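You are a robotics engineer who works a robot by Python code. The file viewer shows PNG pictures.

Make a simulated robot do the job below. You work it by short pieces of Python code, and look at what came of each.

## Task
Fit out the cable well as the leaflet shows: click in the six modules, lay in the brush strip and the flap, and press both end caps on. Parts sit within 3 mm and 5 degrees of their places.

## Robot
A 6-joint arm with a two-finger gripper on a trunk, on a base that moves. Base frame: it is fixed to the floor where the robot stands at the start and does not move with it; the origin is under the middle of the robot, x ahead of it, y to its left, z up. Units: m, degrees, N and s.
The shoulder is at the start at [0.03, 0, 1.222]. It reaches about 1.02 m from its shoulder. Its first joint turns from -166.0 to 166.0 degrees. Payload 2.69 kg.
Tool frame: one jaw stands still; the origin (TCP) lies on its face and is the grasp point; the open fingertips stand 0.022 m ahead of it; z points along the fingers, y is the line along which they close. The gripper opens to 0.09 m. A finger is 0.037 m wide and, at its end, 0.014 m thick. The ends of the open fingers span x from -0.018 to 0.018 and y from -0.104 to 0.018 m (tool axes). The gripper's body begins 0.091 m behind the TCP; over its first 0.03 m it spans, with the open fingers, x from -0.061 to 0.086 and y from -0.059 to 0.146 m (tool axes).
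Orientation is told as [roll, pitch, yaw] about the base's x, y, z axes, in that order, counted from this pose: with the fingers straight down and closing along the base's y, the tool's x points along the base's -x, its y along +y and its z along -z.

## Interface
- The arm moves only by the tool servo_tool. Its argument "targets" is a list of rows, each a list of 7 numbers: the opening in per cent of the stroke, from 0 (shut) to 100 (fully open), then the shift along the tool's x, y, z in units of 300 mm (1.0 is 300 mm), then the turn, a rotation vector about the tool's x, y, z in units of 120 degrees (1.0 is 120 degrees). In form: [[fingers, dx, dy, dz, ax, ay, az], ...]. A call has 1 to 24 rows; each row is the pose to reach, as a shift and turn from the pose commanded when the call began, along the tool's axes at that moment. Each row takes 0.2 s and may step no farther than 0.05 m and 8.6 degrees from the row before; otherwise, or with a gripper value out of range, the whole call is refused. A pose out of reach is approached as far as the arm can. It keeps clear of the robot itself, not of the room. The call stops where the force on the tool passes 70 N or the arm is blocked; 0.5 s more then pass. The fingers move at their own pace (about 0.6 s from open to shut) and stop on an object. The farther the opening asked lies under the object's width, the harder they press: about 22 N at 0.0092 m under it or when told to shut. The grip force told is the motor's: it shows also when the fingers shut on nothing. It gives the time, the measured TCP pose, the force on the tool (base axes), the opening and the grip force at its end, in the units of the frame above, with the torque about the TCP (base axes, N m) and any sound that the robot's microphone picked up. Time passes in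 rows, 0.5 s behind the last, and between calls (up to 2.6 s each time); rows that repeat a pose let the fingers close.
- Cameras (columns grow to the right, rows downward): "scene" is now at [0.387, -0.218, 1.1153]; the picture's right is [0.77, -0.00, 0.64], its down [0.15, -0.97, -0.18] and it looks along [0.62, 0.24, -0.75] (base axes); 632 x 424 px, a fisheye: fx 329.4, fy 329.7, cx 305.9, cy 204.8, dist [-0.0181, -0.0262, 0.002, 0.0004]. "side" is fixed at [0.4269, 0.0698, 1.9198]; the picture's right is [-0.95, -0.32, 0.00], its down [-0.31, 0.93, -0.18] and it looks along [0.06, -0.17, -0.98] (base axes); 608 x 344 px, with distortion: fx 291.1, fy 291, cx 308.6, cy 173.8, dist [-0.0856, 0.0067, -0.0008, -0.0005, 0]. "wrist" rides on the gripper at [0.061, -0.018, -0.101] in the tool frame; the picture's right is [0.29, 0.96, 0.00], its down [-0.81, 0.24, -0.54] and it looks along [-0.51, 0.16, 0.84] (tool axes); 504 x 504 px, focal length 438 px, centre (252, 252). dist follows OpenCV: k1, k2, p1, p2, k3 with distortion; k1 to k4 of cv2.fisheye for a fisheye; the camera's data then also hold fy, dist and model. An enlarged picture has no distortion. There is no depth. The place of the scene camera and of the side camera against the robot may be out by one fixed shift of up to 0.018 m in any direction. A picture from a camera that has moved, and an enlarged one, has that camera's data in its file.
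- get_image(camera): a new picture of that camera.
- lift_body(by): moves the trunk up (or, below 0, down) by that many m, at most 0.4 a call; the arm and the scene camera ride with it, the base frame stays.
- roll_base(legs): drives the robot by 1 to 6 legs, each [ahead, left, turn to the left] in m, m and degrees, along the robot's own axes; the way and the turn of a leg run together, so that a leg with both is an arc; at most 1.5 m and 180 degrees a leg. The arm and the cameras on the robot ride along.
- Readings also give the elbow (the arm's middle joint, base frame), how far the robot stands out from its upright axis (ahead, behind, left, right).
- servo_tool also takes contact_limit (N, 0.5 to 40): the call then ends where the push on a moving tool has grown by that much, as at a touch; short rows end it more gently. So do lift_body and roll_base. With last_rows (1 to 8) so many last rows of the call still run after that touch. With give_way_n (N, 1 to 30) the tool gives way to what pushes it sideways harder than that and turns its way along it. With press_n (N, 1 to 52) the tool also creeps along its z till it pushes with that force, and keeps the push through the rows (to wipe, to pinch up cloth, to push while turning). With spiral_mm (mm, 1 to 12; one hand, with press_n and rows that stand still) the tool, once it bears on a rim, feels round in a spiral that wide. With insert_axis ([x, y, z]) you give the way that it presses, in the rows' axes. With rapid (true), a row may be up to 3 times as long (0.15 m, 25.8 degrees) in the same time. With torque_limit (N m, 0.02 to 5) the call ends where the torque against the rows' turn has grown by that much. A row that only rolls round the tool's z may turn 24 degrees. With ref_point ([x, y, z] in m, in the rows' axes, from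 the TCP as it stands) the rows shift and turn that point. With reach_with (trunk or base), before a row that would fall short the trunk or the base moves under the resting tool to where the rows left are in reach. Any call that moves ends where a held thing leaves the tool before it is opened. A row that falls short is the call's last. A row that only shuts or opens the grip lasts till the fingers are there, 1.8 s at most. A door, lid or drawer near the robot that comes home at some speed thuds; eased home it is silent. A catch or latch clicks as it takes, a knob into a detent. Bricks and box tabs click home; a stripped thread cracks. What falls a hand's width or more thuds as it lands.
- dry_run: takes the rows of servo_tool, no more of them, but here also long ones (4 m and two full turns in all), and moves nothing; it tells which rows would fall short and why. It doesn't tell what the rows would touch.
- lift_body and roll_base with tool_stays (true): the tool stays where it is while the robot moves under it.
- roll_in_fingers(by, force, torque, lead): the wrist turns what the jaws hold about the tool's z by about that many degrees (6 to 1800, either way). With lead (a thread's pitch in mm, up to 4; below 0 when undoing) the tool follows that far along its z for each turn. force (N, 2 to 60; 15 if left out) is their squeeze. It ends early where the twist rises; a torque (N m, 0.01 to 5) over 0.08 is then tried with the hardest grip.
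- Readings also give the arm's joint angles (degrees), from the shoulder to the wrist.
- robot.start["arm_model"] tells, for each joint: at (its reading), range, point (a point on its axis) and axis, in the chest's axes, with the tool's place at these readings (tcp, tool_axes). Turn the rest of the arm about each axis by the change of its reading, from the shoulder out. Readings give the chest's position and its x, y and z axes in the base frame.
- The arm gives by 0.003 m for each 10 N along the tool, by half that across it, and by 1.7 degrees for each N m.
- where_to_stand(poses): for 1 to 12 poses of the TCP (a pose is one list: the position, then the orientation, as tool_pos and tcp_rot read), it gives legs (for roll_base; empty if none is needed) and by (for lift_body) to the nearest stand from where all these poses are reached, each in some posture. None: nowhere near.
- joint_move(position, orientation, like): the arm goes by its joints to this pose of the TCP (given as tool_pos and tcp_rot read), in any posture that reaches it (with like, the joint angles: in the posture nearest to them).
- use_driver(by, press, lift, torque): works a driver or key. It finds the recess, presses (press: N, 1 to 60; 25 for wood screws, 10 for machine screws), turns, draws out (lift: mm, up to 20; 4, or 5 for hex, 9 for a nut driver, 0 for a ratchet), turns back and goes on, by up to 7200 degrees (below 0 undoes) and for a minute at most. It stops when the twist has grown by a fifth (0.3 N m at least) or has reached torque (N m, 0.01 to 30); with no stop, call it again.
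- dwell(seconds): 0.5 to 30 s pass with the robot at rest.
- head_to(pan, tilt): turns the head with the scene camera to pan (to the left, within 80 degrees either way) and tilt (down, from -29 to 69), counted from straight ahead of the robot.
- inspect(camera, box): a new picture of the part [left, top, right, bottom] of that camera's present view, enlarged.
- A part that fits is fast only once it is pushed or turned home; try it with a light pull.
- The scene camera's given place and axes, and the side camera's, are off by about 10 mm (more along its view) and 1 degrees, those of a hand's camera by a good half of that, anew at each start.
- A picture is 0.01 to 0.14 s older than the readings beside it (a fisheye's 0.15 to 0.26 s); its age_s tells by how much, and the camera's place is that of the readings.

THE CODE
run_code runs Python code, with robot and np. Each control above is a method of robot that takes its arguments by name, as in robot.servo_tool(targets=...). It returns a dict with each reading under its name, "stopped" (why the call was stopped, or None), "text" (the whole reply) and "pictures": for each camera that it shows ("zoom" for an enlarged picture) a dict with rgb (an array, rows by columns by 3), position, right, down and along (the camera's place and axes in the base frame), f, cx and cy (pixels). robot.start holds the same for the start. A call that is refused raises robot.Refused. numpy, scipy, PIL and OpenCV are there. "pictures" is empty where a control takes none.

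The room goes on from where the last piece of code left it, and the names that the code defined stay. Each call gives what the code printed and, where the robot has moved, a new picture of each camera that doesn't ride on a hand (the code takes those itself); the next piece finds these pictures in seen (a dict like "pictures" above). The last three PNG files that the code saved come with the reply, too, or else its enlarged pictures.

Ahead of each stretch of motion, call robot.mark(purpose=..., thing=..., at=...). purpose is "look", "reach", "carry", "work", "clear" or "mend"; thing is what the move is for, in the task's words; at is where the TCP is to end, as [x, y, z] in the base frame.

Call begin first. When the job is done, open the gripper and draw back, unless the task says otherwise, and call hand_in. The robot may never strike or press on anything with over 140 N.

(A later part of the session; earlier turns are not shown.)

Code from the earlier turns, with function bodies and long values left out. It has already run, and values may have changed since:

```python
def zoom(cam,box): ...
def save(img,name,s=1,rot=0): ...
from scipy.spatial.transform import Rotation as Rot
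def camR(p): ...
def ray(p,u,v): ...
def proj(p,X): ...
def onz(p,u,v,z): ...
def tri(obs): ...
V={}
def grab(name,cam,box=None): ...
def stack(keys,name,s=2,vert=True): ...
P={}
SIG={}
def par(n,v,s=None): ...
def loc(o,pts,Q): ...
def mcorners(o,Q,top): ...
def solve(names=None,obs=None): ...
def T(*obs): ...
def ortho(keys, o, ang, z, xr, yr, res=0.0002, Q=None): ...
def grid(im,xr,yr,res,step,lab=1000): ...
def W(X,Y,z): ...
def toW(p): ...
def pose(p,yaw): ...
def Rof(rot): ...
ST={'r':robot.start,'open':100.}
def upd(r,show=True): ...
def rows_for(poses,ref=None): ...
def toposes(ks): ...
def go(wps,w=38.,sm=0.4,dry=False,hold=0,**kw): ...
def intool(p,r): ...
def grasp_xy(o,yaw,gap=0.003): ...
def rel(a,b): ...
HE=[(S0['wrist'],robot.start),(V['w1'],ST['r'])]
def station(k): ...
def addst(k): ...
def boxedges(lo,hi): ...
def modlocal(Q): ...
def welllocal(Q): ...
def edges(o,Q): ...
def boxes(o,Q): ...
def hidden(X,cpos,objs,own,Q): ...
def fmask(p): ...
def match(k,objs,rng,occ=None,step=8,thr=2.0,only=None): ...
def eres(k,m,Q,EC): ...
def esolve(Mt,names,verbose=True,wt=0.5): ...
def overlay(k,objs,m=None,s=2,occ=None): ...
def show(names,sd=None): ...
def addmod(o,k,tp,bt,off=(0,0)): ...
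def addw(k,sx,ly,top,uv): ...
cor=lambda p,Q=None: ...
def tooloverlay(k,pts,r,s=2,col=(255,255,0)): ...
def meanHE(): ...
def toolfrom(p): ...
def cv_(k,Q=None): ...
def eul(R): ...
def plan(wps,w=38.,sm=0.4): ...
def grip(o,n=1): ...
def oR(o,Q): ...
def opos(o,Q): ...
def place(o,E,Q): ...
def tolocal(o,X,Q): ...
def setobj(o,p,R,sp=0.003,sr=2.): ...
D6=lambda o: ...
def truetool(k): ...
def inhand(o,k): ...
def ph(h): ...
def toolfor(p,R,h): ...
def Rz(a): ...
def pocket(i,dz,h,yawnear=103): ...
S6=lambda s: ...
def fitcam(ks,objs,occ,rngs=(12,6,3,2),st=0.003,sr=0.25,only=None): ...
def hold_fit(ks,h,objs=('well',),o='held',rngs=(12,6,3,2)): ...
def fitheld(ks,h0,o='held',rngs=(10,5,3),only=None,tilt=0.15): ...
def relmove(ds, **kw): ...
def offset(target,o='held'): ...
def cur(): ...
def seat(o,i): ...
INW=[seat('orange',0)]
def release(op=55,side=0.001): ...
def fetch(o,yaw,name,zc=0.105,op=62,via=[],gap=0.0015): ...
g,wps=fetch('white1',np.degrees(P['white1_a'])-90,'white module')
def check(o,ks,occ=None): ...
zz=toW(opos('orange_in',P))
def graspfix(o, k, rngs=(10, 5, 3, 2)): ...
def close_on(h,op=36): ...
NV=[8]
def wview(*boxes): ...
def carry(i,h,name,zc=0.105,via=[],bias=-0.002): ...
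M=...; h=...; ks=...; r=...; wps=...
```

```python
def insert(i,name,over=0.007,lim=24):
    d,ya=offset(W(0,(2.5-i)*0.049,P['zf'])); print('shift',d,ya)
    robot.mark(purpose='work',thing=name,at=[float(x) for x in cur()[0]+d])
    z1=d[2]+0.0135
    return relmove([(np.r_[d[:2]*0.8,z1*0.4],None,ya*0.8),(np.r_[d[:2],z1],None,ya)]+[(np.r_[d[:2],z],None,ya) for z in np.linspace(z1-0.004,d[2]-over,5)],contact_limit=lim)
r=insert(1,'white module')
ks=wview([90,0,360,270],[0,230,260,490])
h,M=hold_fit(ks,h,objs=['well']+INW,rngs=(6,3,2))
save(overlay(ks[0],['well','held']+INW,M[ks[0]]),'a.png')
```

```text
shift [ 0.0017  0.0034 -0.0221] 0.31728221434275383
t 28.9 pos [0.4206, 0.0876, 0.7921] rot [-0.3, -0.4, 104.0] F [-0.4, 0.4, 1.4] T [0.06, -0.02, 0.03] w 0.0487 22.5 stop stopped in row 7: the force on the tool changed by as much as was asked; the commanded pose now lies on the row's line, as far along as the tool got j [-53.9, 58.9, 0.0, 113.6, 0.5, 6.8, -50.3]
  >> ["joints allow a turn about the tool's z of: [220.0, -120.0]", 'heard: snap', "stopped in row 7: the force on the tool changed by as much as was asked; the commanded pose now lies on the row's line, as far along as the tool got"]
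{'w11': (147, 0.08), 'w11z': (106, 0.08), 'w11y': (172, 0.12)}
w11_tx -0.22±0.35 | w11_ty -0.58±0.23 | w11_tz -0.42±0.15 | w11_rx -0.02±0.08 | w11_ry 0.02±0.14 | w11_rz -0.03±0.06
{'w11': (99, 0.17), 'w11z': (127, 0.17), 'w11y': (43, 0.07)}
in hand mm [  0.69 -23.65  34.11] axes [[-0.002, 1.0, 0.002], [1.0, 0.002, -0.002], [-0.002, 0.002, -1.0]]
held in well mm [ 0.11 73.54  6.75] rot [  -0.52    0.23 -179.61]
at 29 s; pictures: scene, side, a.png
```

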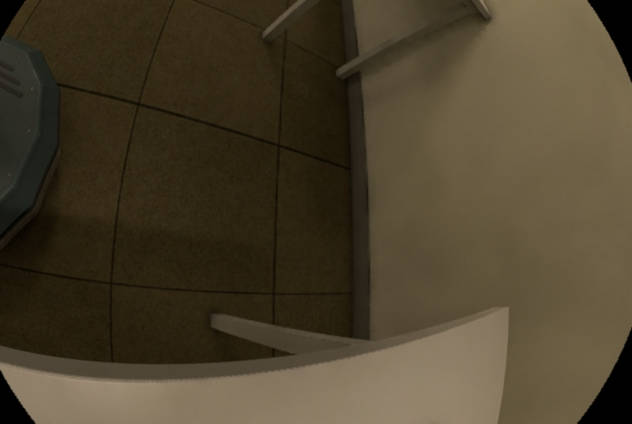

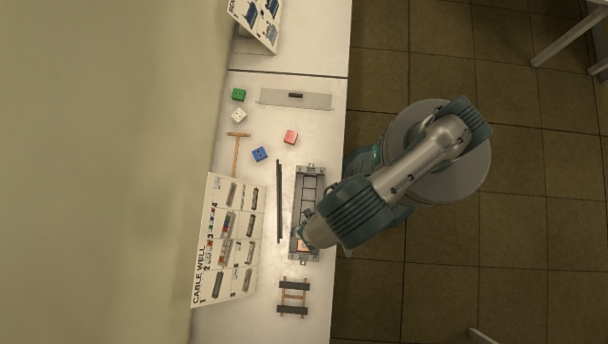

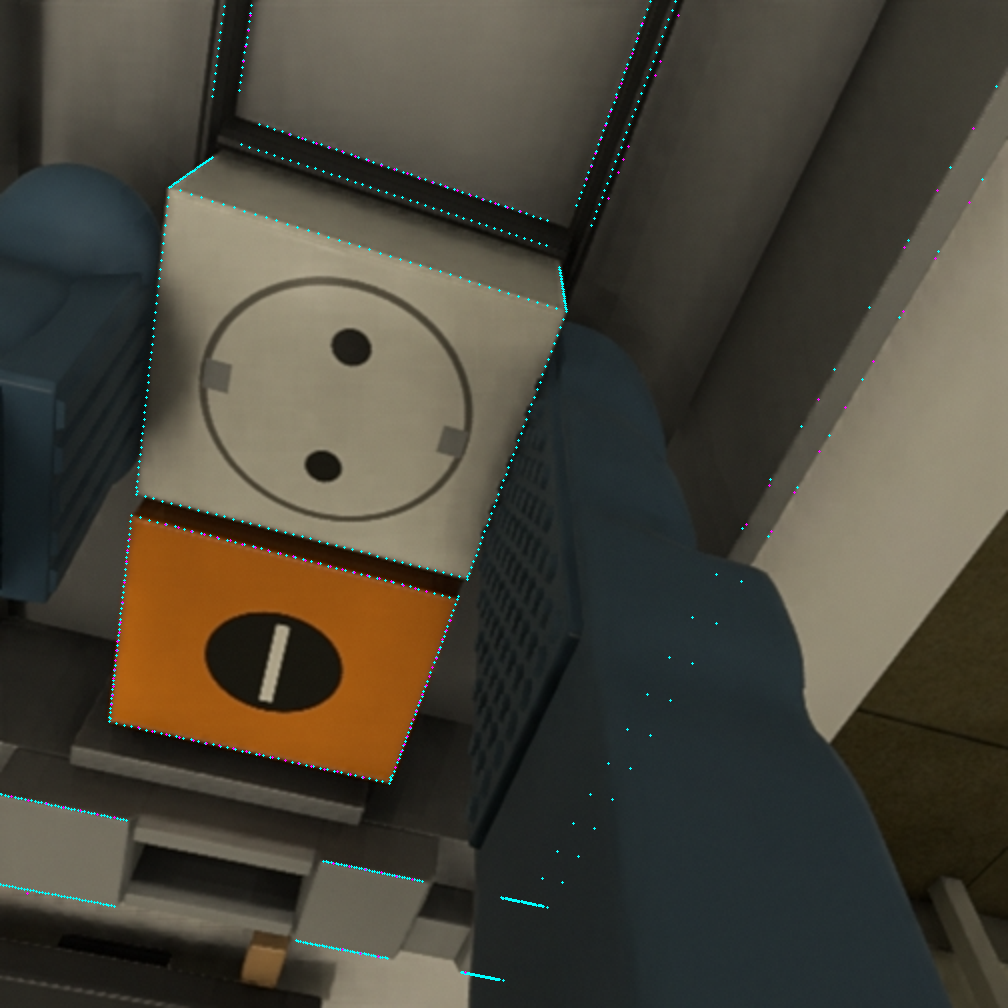

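```python
o=seat('white1',1); setobj(o,opos('held',P),oR('held',P)); INW.append(o)
grab('sH','side',[355,55,435,145])
ps,Rs=np.array(robot.start['tool_pos']),Rof(robot.start['tcp_rot'])
for u,v in [(772,338),(858,318),(848,258),(780,265),(483,330),(524,224),(348,545),(578,580),(480,645),(470,490)]:
    print((u,v),[(Rs.T@(onz(cv_('sH'),u/2,v/2,ps[2]+dz)-ps)*1000).round(0) for dz in (0.10,0.13)])
for k,pts in [('c0G',[(852,10),(1108,1260)]),('c1G',[(706,5),(950,1260)]),('sG',[(258,10),(163,685)]),('w0G',[(10,877),(840,912)])]:
    print(k,[toW(onz(cv_(k),u/2,v/2,P['zt'])).round(3) for u,v in pts])
for o,yaw in (('white2',154.5),('green',95.6)):
    g=grasp_xy(o,yaw,0.0015); R=Rof([0,0,yaw])
    print(o,toW(g).round(3),[toW(g+R@np.array(q))[0].round(3) for q in [(0.086,-0.04,0),(0.086,-0.059,0),(0.018,-0.085,0),(-0.018,-0.085,0),(-0.061,-0.059,0)]])
```

```text
(772, 338) [array([  63.,  -12., -100.]), array([  56.,    5., -130.])]
(858, 318) [array([  92.,  -30., -100.]), array([  84.,  -12., -130.])]
(848, 258) [array([  83.,  -53., -100.]), array([  75.,  -34., -130.])]
(780, 265) [array([  58.,  -42., -100.]), array([  52.,  -24., -130.])]
(483, 330) [array([ -43.,   19., -100.]), array([ -46.,   35., -130.])]
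(524, 224) [array([ -40.,  -28., -100.]), array([ -43.,  -10., -130.])]
(348, 545) [array([ -68.,  119., -100.]), array([ -69.,  130., -130.])]
(578, 580) [array([  18.,  105., -100.]), array([  13.,  117., -130.])]
(480, 645) [array([ -10.,  141., -100.]), array([ -14.,  152., -130.])]
(470, 490) [array([ -30.,   83., -100.]), array([ -33.,   96., -130.])]
c0G [array([ 0.408, -0.331,  0.   ]), array([ 0.408, -0.579,  0.   ])]
c1G [array([ 0.41 , -0.048,  0.   ]), array([ 0.407, -0.518,  0.   ])]
sG [array([ 0.41 , -0.527,  0.   ]), array([ 0.409, -0.301,  0.   ])]
w0G [array([ 0.408, -0.535,  0.   ]), array([ 0.407, -0.325,  0.   ])]
white2 [ 0.303 -0.398 -0.751] [np.float64(0.395), np.float64(0.407), np.float64(0.371), np.float64(0.343), np.float64(0.293)]
green [ 0.308 -0.469 -0.751] [np.float64(0.336), np.float64(0.355), np.float64(0.39), np.float64(0.395), np.float64(0.375)]
at 29 s; pictures: 158_zoom.png
```

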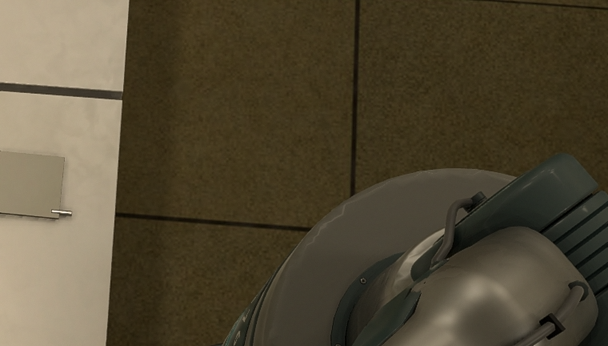

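```python
def fetch(o,yaw,name,zc=0.105,op=60,via=[],gap=0.0015):
    g=grasp_xy(o,yaw,gap); g[2]=P['zt']+0.0355; p0=cur()[0]; zc=P['zt']+zc
    robot.mark(purpose='reach',thing=name,at=[float(x) for x in g])
    return g,[(np.r_[p0[:2],zc],None,None,0.15)]+via+[(np.r_[g[:2],zc-0.01],yaw,op,0.22),(g+[0,0,0.026],None,None,0.09)]
robot.mark(purpose='clear',thing='white module',at=[float(x) for x in cur()[0]+[0,0,0.06]])
r=release()
g,wps=fetch('white2',np.degrees(P['white2_a'])+90,'white module')
go(wps,dry=True)
r=go(wps); print(g,cur()[0])
ks=wview(); h,M=graspfix('white2',ks[0])
save(overlay(ks[0],['held','green'],M[ks[0]]),'a.png')
z=zoom('side',[200,70,330,170]);save(z['rgb'],'b.png',2)
```

```text
t 29.7 pos [0.4211, 0.0869, 0.7908] rot [0.2, 0.1, 104.0] F [0.1, 1.0, -0.7] T [-0.02, -0.01, 0.03] w 0.055 0.1 stop None j [-53.8, 59.1, 0.0, 113.3, 0.0, 7.8, -49.8]
  >> ["joints allow a turn about the tool's z of: [220.0, -120.0]"]
20 rows; every row is in reach
t 34.1 pos [0.8468, -0.2972, 0.8141] rot [-0.2, 0.1, 154.7] F [0.4, 0.0, -0.2] T [0.05, 0.0, -0.01] w 0.0591 0.1 stop None j [1.3, 73.8, 0.0, 62.1, 0.3, 43.8, -155.7]
  >> ["joints allow a turn about the tool's z of: [320.0, -10.0]"]
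[ 0.8472 -0.2949  0.7864] [ 0.8461 -0.2974  0.8144]
{'w12': (86, 0.3)}
in hand mm [  0.78 -27.82  64.89] axes [[0.001, -1.0, -0.002], [-1.0, -0.001, -0.004], [0.004, 0.002, -1.0]]
at 34 s; pictures: scene, side, a.png, b.png
```

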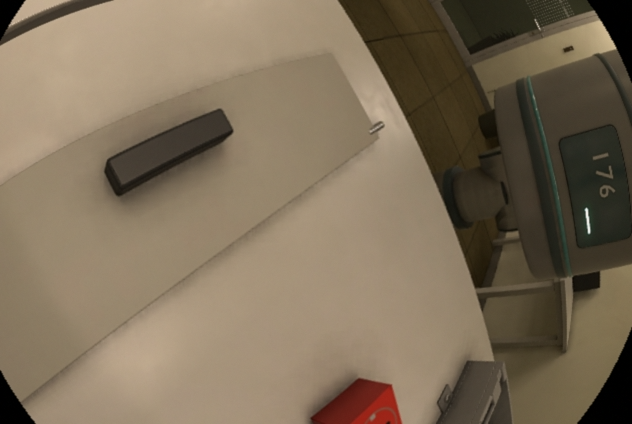

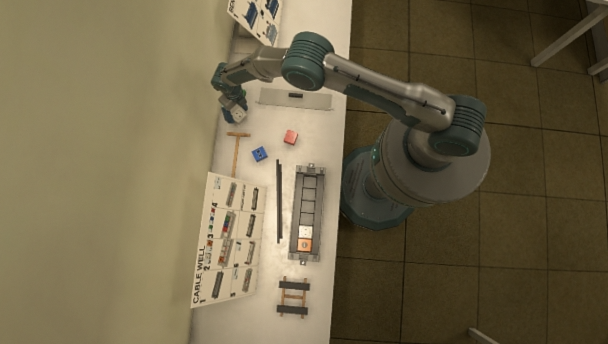

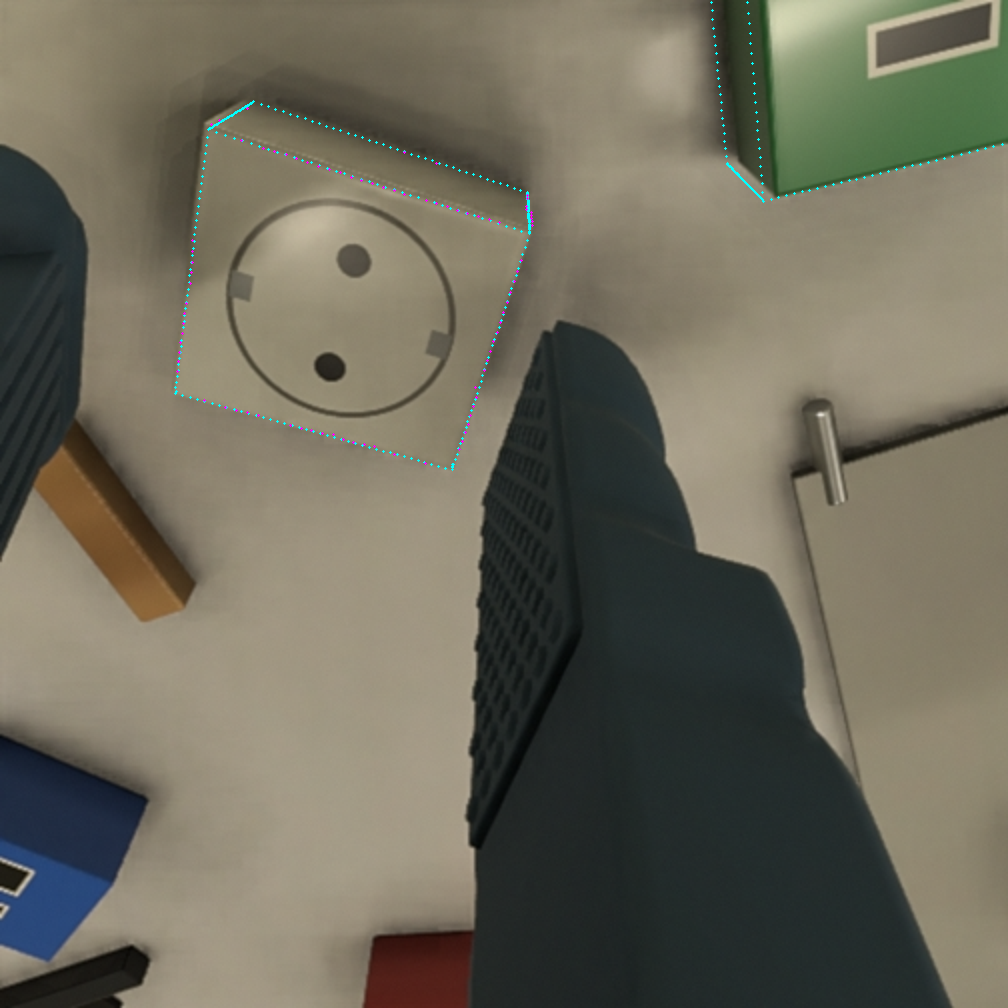

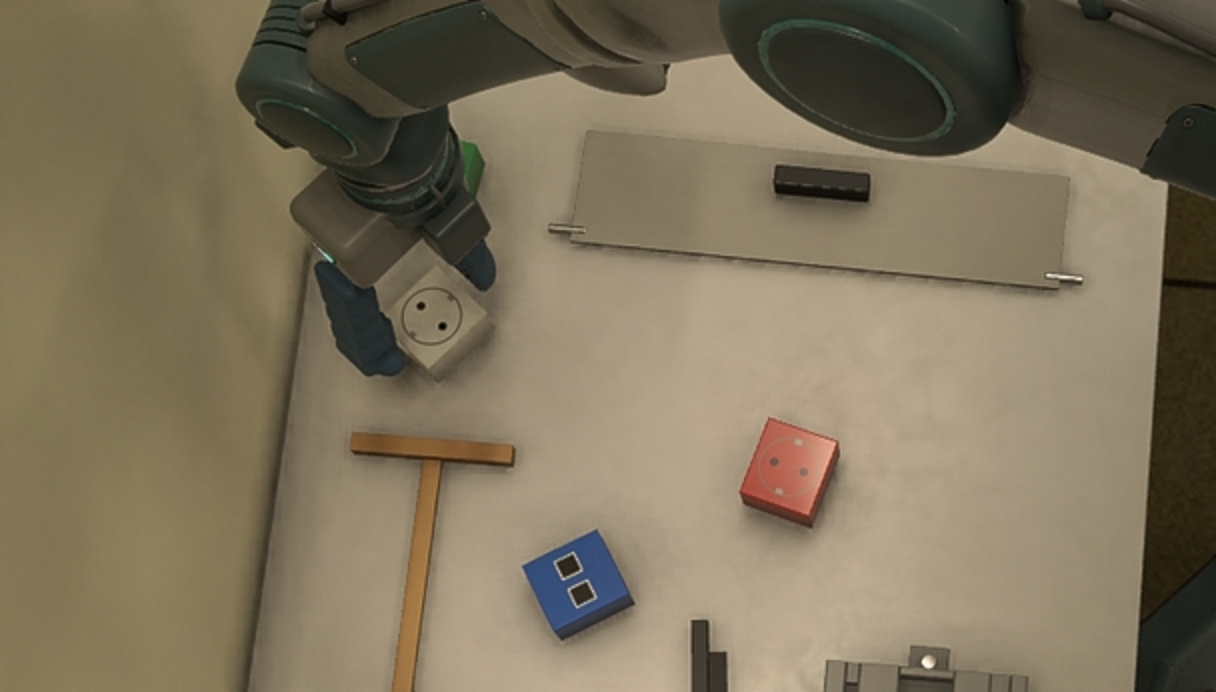

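```python
grab('c12H','scene',[90,90,250,210]);grab('c12F','scene',[250,30,400,190]);grab('w12F','wrist',[370,170,504,304]);addst('c12H')
def take(h,dz,gapy=0.0258,op=36):
    Rc=cur()[1]; d=Rc@np.array([h[0][0],h[0][1]+gapy,0]); d[2]=-dz
    ya=np.degrees(np.arctan2(h[1][0,0],h[1][1,0])); ya=(ya+90)%180-90
    ya=ya if abs(ya)>0.5 else 0.
    return relmove([(d*[0.8,0.8,0.3],None,ya*0.8),(d*[1,1,0.75],None,ya),(d,None,ya),(d,op,ya)])
def pick_and_carry(h,dz,i,name,**kw):
    r=take(h,dz)
    ks=wview([55,60,295,300]); h,M=fitheld(ks,(np.array([0,-0.0238,0.0355]),h[1]),rngs=(8,4,2))
    save(overlay(ks[1],['held'],M[ks[1]],s=1),'b.png')
    if not(0.047<r['grip_width']<0.051 and abs(h[0][1]+0.0238)<0.0015): print('BAD GRIP'); return h
    t,wps=carry(i,h,name,**kw); r=go(wps); print(t,cur()[0])
    ks=wview([90,0,360,270],[0,230,260,490])
    h,M=hold_fit(ks,h,objs=['well']+INW)
    save(overlay(ks[0],['well','held']+INW,M[ks[0]]),'a.png'); return h
h=pick_and_carry(h,0.0283,2,'white module',bias=-0.0015)
```

```text
t 35.8 pos [0.8465, -0.2947, 0.7837] rot [-0.2, 0.1, 154.6] F [0.4, 0.5, -0.6] T [0.01, -0.04, 0.0] w 0.0488 21.9 stop None j [1.2, 77.8, 0.0, 58.7, 0.3, 43.2, -155.6]
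  >> ["joints allow a turn about the tool's z of: [320.0, -10.0]"]
{'w13': (90, 0.41), 'w13z': (199, 0.2)}
in hand mm [  1.15 -23.67  32.02] axes [[-0.008, -1.0, -0.001], [-1.0, 0.008, -0.004], [0.004, 0.001, -1.0]]
t 40.1 pos [0.433, 0.0409, 0.8064] rot [-0.1, 0.0, 102.9] F [0.3, 0.1, -1.0] T [0.0, -0.02, -0.01] w 0.0488 22.2 stop None j [-49.0, 55.8, 0.0, 119.6, -0.2, 4.3, -53.3]
  >> ["joints allow a turn about the tool's z of: [230.0, -120.0]"]
[0.4311 0.0395 0.8091] [0.4324 0.0411 0.8071]
{'w14': (165, 0.17), 'w14z': (124, 0.07), 'w14y': (203, 0.23)}
w14_tx 1.04±0.36 | w14_ty -0.65±0.26 | w14_tz -0.08±0.16 | w14_rx -0.05±0.08 | w14_ry 0.07±0.13 | w14_rz 0.01±0.05
{'w14': (109, 0.4), 'w14z': (142, 0.21), 'w14y': (42, 0.15)}
in hand mm [  1.13 -23.52  32.52] axes [[-0.006, -1.0, 0.002], [-1.0, 0.006, -0.004], [0.004, -0.002, -1.0]]
held in well mm [-0.1  23.78 24.12] rot [ 0.13  0.17 -0.11]
at 40 s; pictures: scene, side, b.png, a.png
```

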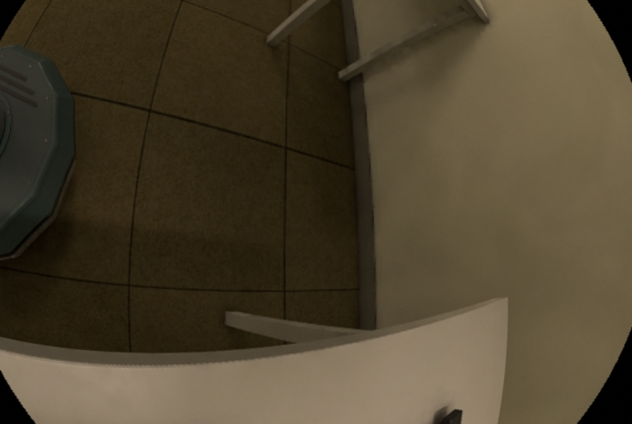

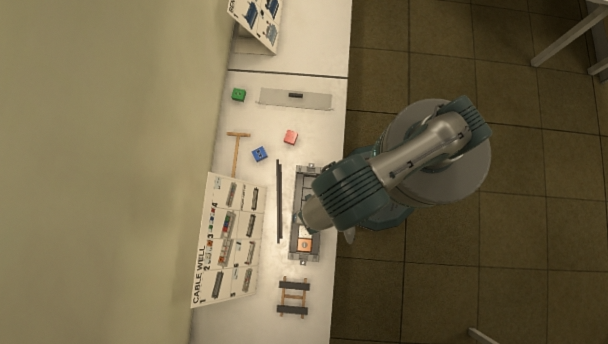

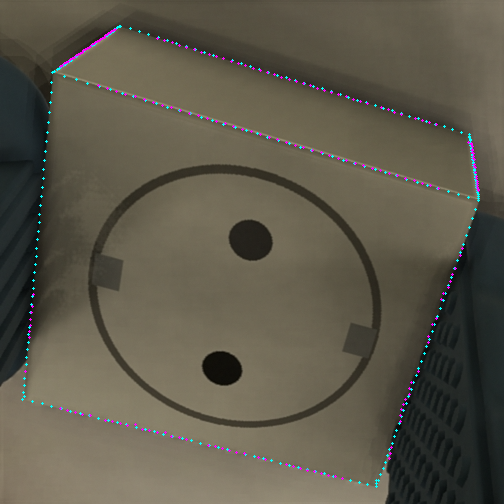

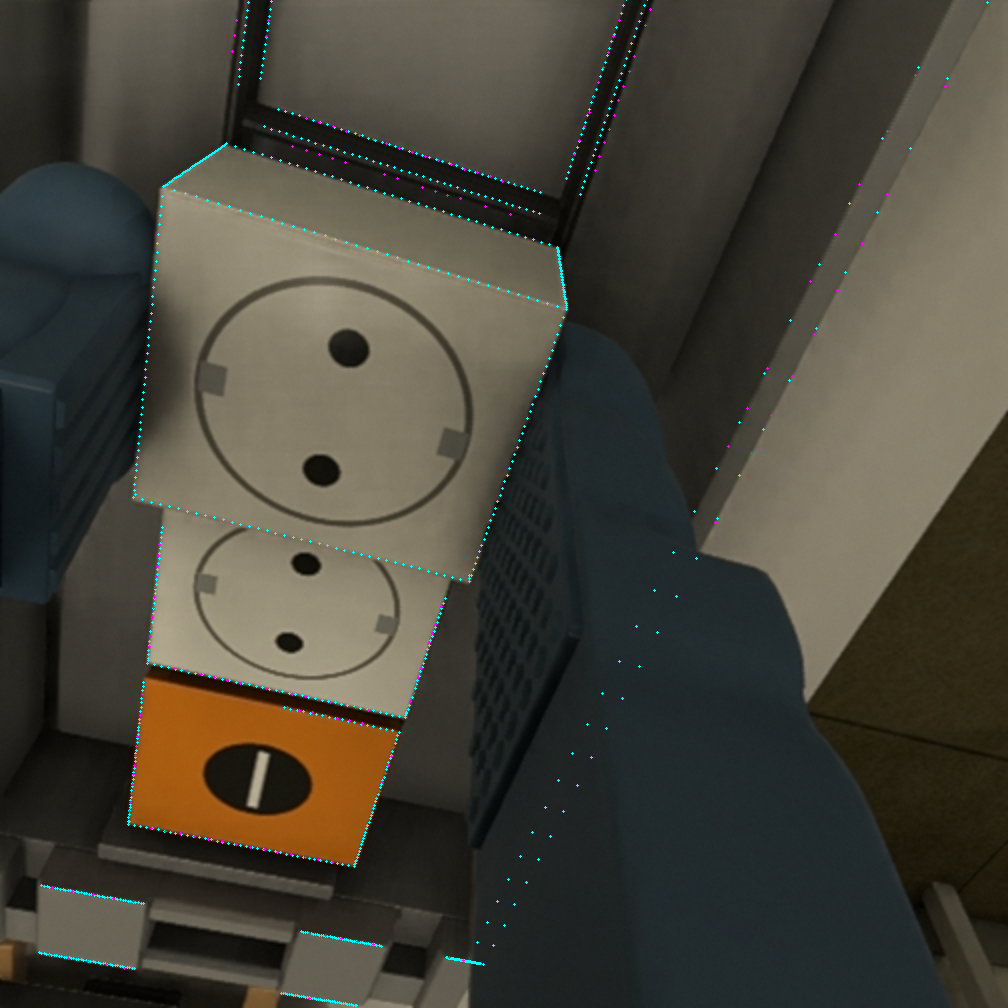

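```python
def press_and_check(i,o,name,h):
    r=insert(i,name,over=0.006,lim=22)
    ks=wview([90,0,360,270],[0,230,260,490])
    h,M=hold_fit(ks,h,objs=['well']+INW,rngs=(6,3,2))
    save(overlay(ks[0],['well','held']+INW,M[ks[0]]),'c.png')
    pw=toW(opos('held',P)); ok='snap' in r['text'] and abs(pw[2]-0.0069)<0.001
    if ok:
        o=seat(o,i); setobj(o,opos('held',P),oR('held',P)); INW.append(o)
    return ok
ok=press_and_check(2,'white2','white module',h); print(ok)
R=Rof([0,0,np.degrees(P['red_a'])-90]); g=grasp_xy('red',np.degrees(P['red_a'])-90,0.0015)
print([toW(g+R@np.array(q))[:2].round(3) for q in [(-0.072,0.144,0),(-0.085,0.15,0),(-0.03,0.175,0),(0.02,0.15,0)]])
```

```text
shift [-0.0001  0.0007 -0.0188] 0.1069211535379111
t 41.8 pos [0.4313, 0.0416, 0.7893] rot [-0.4, -0.1, 102.7] F [-0.9, -3.5, 15.0] T [-0.07, -0.19, -0.09] w 0.0488 21.4 stop None j [-49.2, 58.6, 0.0, 118.1, -3.3, 2.8, -49.8]
  >> ["joints allow a turn about the tool's z of: [230.0, -130.0]", 'heard: snap']
{'w15': (164, 0.11), 'w15z': (101, 0.13), 'w15y': (214, 0.26)}
w15_tx 0.72±0.40 | w15_ty -0.14±0.21 | w15_tz 1.05±0.16 | w15_rx -0.13±0.08 | w15_ry -0.10±0.16 | w15_rz -0.09±0.07
{'w15': (96, 0.25), 'w15z': (119, 0.26), 'w15y': (40, 0.03)}
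in hand mm [  1.28 -23.48  31.6 ] axes [[-0.007, -1.0, 0.005], [-1.0, 0.007, -0.004], [0.004, -0.005, -1.0]]
held in well mm [ 0.   24.5   6.64] rot [ 0.57 -0.27 -0.31]
True
[array([ 0.208, -0.155]), array([ 0.222, -0.152]), array([ 0.175, -0.114]), array([ 0.121, -0.125])]
at 42 s; pictures: scene, side, c.png
```

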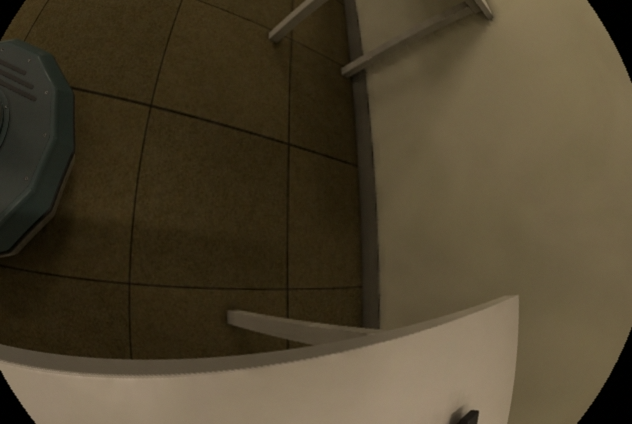

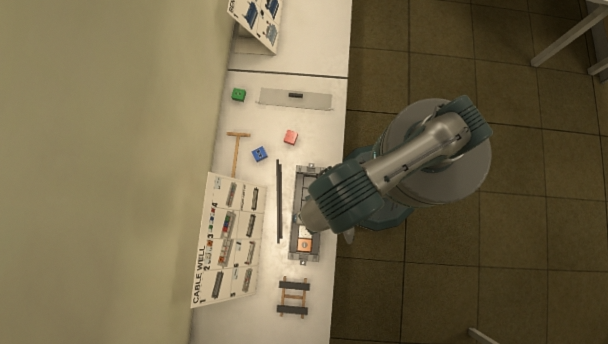

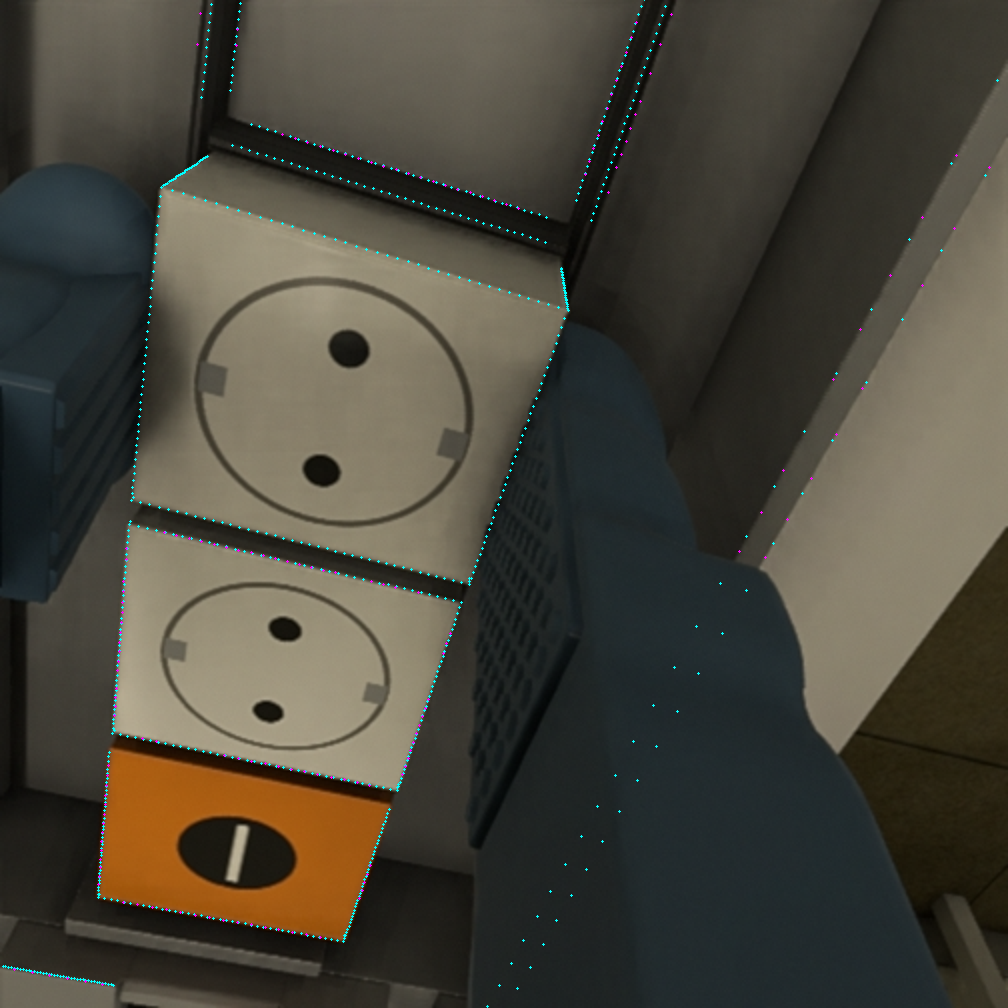

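```python
def release(op=55,side=0.001):
    y=cur()[1][:,1]; F=ST['r']['wrist_force']; up=np.array([0,0,max(F[2],0)*0.0003 if F[2]>3 else 0])
    return relmove(([(up,None)] if up[2] else [])+[(y*side+up,op)])
robot.mark(purpose='clear',thing='white module',at=[float(x) for x in cur()[0]+[0,0,0.06]])
r=release()
g,wps=fetch('red',np.degrees(P['red_a'])-90,'red module')
go(wps,dry=True)
r=go(wps); print(g,cur()[0])
ks=wview(); h,M=graspfix('red',ks[0])
save(overlay(ks[0],['held'],M[ks[0]]),'a.png')
z=zoom('side',[220,110,350,270]);save(z['rgb'],'b.png',2)
```

```text
t 42.6 pos [0.4321, 0.0413, 0.788] rot [0.1, -0.1, 102.7] F [-1.3, 0.6, 1.4] T [-0.03, 0.04, 0.02] w 0.0547 0.1 stop None j [-49.1, 58.7, 0.0, 117.9, 2.2, 3.3, -55.5]
  >> ["joints allow a turn about the tool's z of: [230.0, -130.0]"]
20 rows; every row is in reach
t 47.0 pos [0.6246, -0.222, 0.8107] rot [0.1, 0.0, -1.8] F [-0.7, 0.2, -0.8] T [0.04, 0.0, 0.0] w 0.0598 0.0 stop None j [-7.2, 56.8, 0.0, 112.0, 0.7, 11.0, 8.7]
  >> ["joints allow a turn about the tool's z of: [160.0, -180.0]"]
[ 0.6214 -0.2225  0.7864] [ 0.624  -0.223   0.8108]
{'w16': (121, 0.17)}
in hand mm [  0.66 -25.58  59.77] axes [[0.002, 1.0, 0.002], [1.0, -0.002, 0.002], [0.002, 0.002, -1.0]]
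at 47 s; pictures: scene, side, a.png, b.png
```

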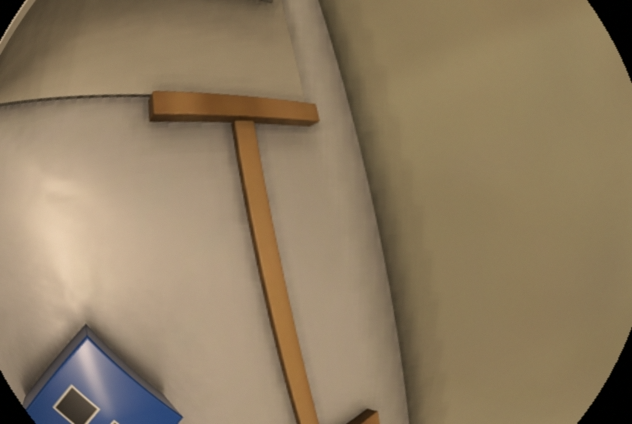

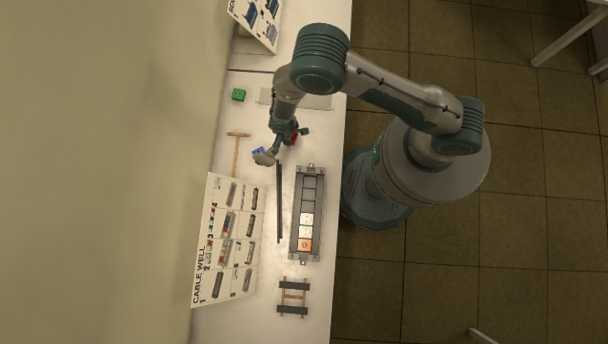

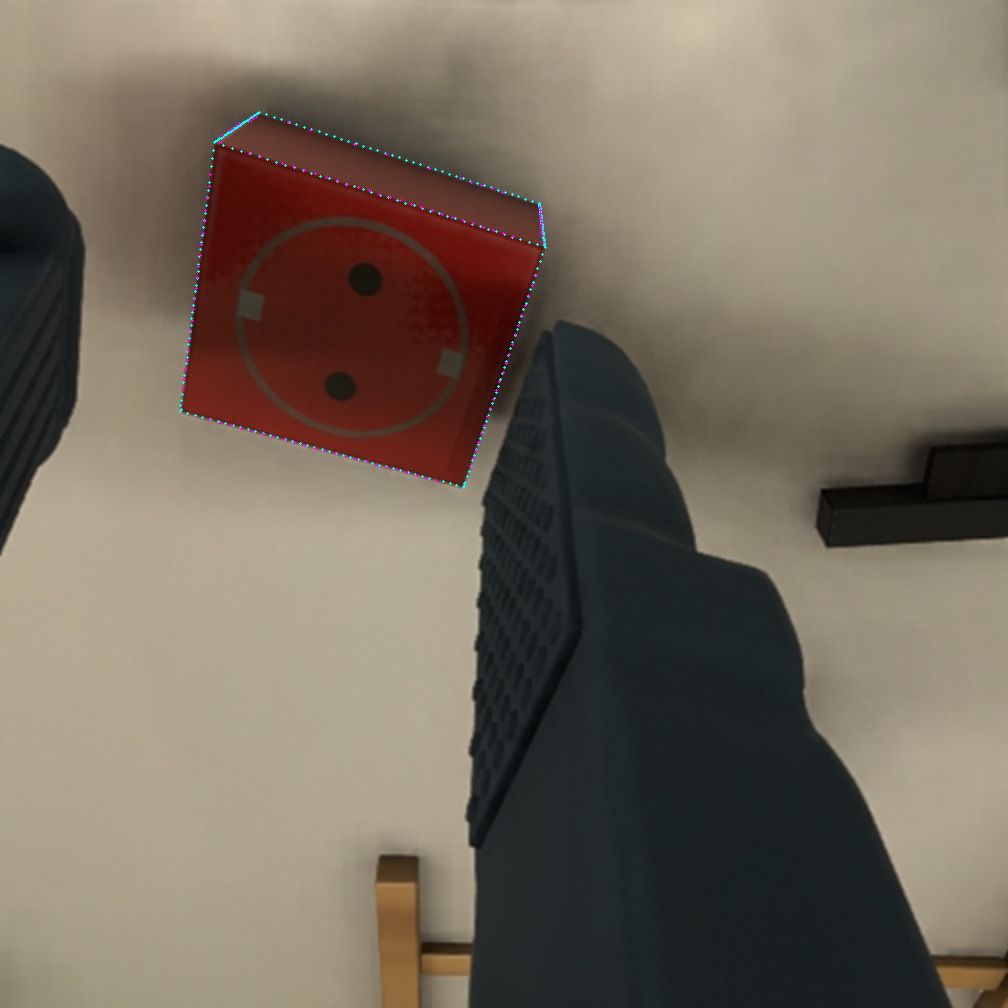

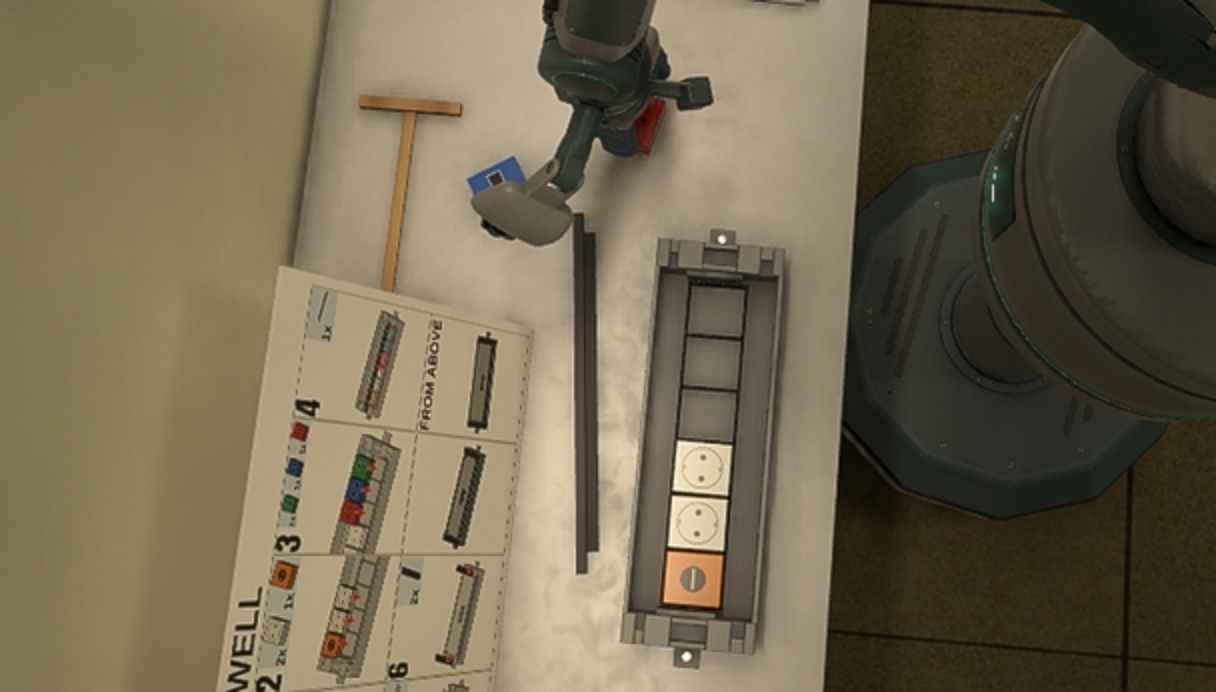

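```python
grab('w16S','wrist',[384,190,504,310])
h=pick_and_carry(h,h[0][2]-0.0362,3,'red module',bias=-0.0015)
```

```text
t 48.5 pos [0.6223, -0.2235, 0.7944] rot [-1.0, -0.3, -1.7] F [-1.1, -1.6, 14.4] T [-0.78, 0.1, -0.07] w 0.0388 7.1 stop None j [-7.7, 59.2, 0.0, 110.9, -5.6, 9.7, 15.4]
  >> ["joints allow a turn about the tool's z of: [160.0, -180.0]"]
{'w17': (76, 0.27), 'w17z': (177, 0.36)}
in hand mm [ -0.02 -23.97  42.54] axes [[-0.029, 1.0, 0.001], [1.0, 0.029, 0.002], [0.002, 0.001, -1.0]]
BAD GRIP
at 49 s; pictures: scene, side, b.png
```

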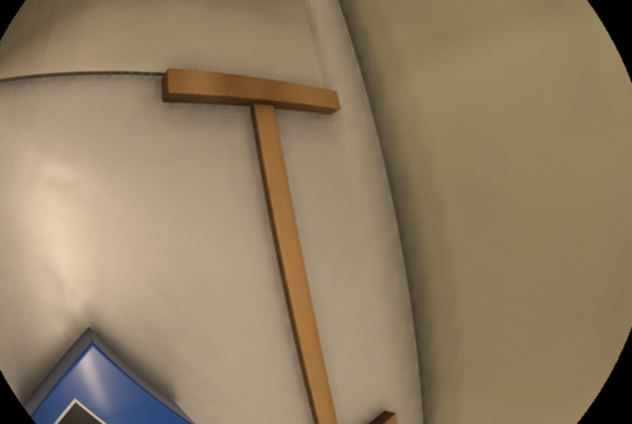

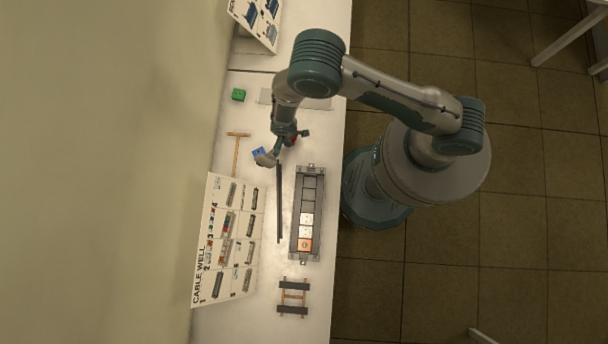

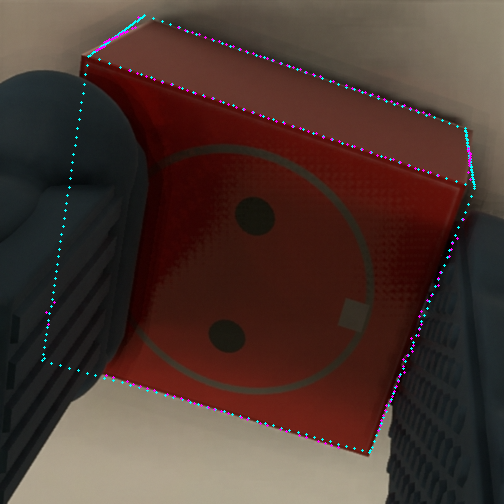

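```python
robot.mark(purpose='mend',thing='red module',at=[0.6223,-0.2235,0.787])
r=relmove([([0,0,0.008],None),([0,0,0.015],None),([0,0,0.016],None),([0,0,0.016],60)])
ks=wview([55,40,295,280]); h,M=fitheld(ks,(np.array([0,-0.025,0.052]),np.array([[0,1,0],[1,0,0],[0,0,-1.]])),rngs=(10,5,3,2))
save(overlay(ks[0],['held'],M[ks[0]]),'a.png')
```

```text
t 49.5 pos [0.6233, -0.2216, 0.7977] rot [-0.2, -0.3, -1.7] F [-0.2, -0.2, -0.7] T [-0.01, -0.02, 0.04] w 0.0357 0.1 stop stopped in row 3: the held thing left the tool; the commanded pose is now the measured one j [-7.6, 58.7, 0.0, 111.2, -2.1, 9.7, 11.8]
  >> ["joints allow a turn about the tool's z of: [160.0, -180.0]", 'stopped in row 3: the held thing left the tool; the commanded pose is now the measured one']
{'w18': (109, 0.13), 'w18z': (190, 0.27)}
in hand mm [  0.24 -25.55  46.47] axes [[0.005, 1.0, 0.002], [1.0, -0.005, -0.0], [-0.0, 0.002, -1.0]]
at 49 s; pictures: scene, side, a.png
```

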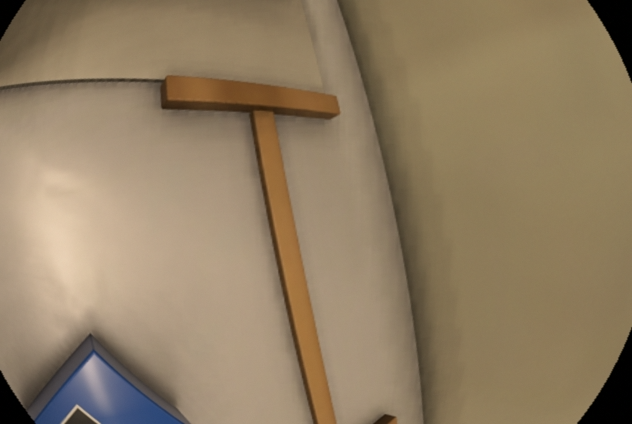

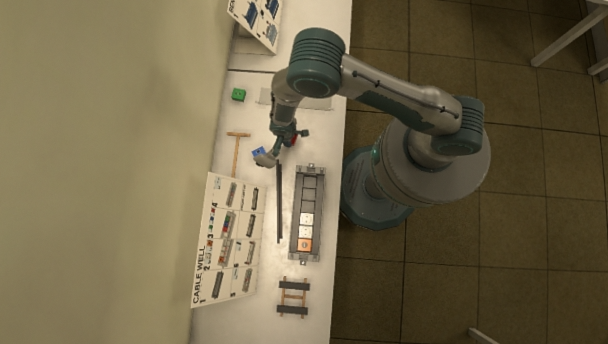

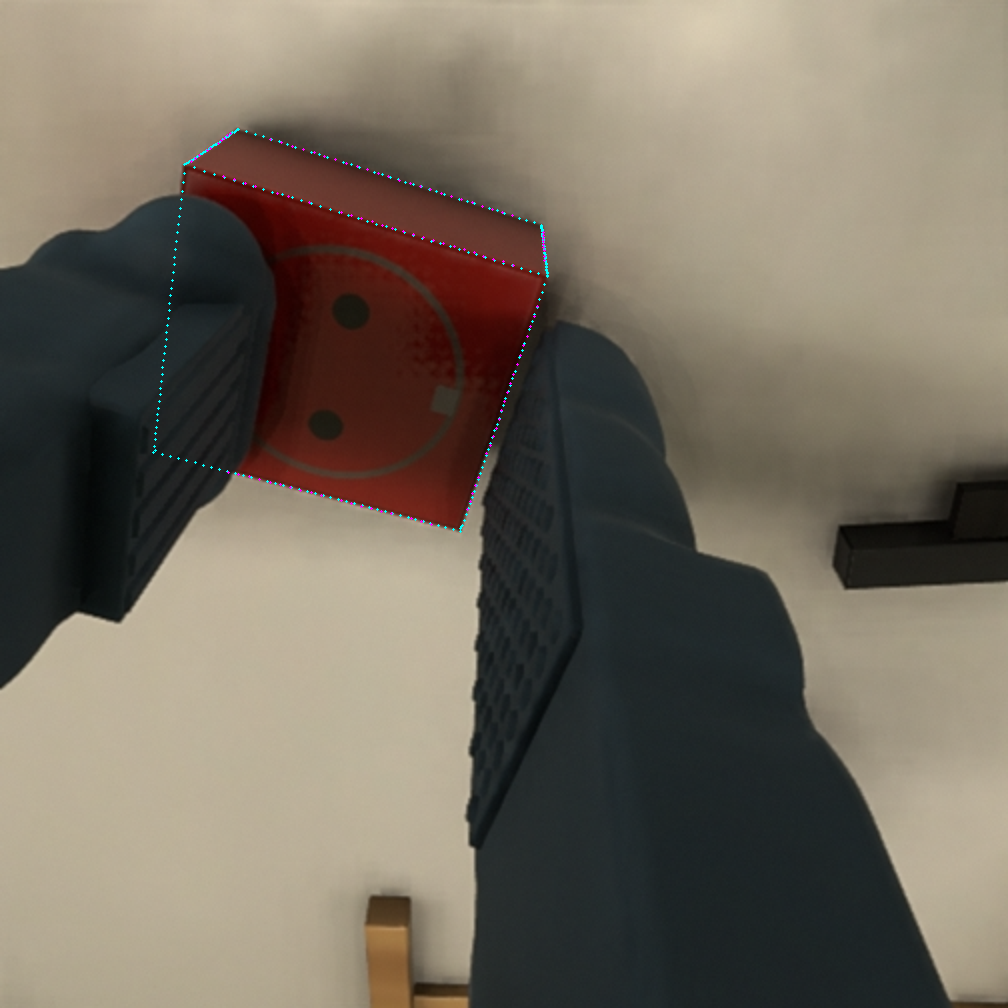

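```python
r=grip(60)
def take(h,dz,gapy=0.0258,op=36):
    Rc=cur()[1]; d=Rc@np.array([h[0][0],h[0][1]+gapy,0]); d[2]=-dz
    ya=np.degrees(np.arctan2(h[1][0,0],h[1][1,0])); ya=(ya+90)%180-90
    ya=ya if abs(ya)>0.5 else 0.
    r=relmove([(d*[0.8,0.8,0.3],None,ya*0.8),(d*[1,1,0.75],None,ya),(d,None,ya)])
    if abs(r['wrist_force'][2])>4: print('TOUCH'); return r
    return grip(op)
h=pick_and_carry(h,h[0][2]-0.0352,3,'red module',bias=-0.0015)
```

```text
t 50.0 pos [0.6219, -0.2227, 0.7977] rot [-0.2, -0.3, -1.7] F [0.2, -0.6, -0.4] T [0.03, 0.01, -0.01] w 0.0596 0.1 stop None j [-7.5, 58.6, 0.0, 111.3, -2.2, 9.8, 11.8]
  >> ['mean force: [-0.09, 0.05, 0.06]', "joints allow a turn about the tool's z of: [160.0, -180.0]"]
t 50.9 pos [0.6233, -0.2215, 0.7845] rot [-0.4, -0.2, -1.5] F [-0.1, 1.0, -0.8] T [0.01, -0.01, 0.01] w 0.0596 0.1 stop None j [-7.6, 60.4, 0.0, 110.1, -2.4, 9.1, 12.1]
  >> ["joints allow a turn about the tool's z of: [160.0, -180.0]"]
t 51.7 pos [0.623, -0.2217, 0.7844] rot [-0.4, -0.1, -1.5] F [1.1, 0.3, 0.8] T [0.01, 0.03, -0.01] w 0.049 22.1 stop None j [-7.6, 60.5, 0.0, 110.1, -2.5, 9.2, 12.2]
  >> ['mean force: [0.07, 0.06, 0.18]', "joints allow a turn about the tool's z of: [160.0, -180.0]"]
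{'w19': (119, 0.2), 'w19z': (212, 0.2)}
in hand mm [  0.31 -23.89  33.49] axes [[0.002, 1.0, 0.003], [1.0, -0.002, -0.0], [-0.0, 0.004, -1.0]]
t 56.2 pos [0.4436, -0.0089, 0.8109] rot [0.0, 0.0, 103.1] F [-0.1, 0.0, 0.3] T [0.0, 0.04, 0.02] w 0.049 22.1 stop None j [-43.1, 54.5, 0.0, 124.5, -7.8, 0.8, -51.9]
  >> ["joints allow a turn about the tool's z of: [290.0, -230.0]"]
[ 0.4426 -0.009   0.8107] [ 0.4437 -0.009   0.8111]
{'w20': (178, 0.14), 'w20z': (87, 0.05), 'w20y': (215, 0.24)}
w20_tx 1.43±0.46 | w20_ty -0.05±0.25 | w20_tz -0.57±0.19 | w20_rx -0.13±0.08 | w20_ry -0.18±0.16 | w20_rz -0.18±0.08
{'w20': (109, 0.23), 'w20z': (138, 0.13), 'w20y': (58, 0.08)}
in hand mm [  0.52 -23.8   33.3 ] axes [[0.0, 1.0, 0.002], [1.0, -0.0, -0.001], [-0.001, 0.002, -1.0]]
held in well mm [  0.23 -26.89  27.8 ] rot [ -0.27   0.3  179.72]
at 56 s; pictures: scene, side, b.png, a.png
```

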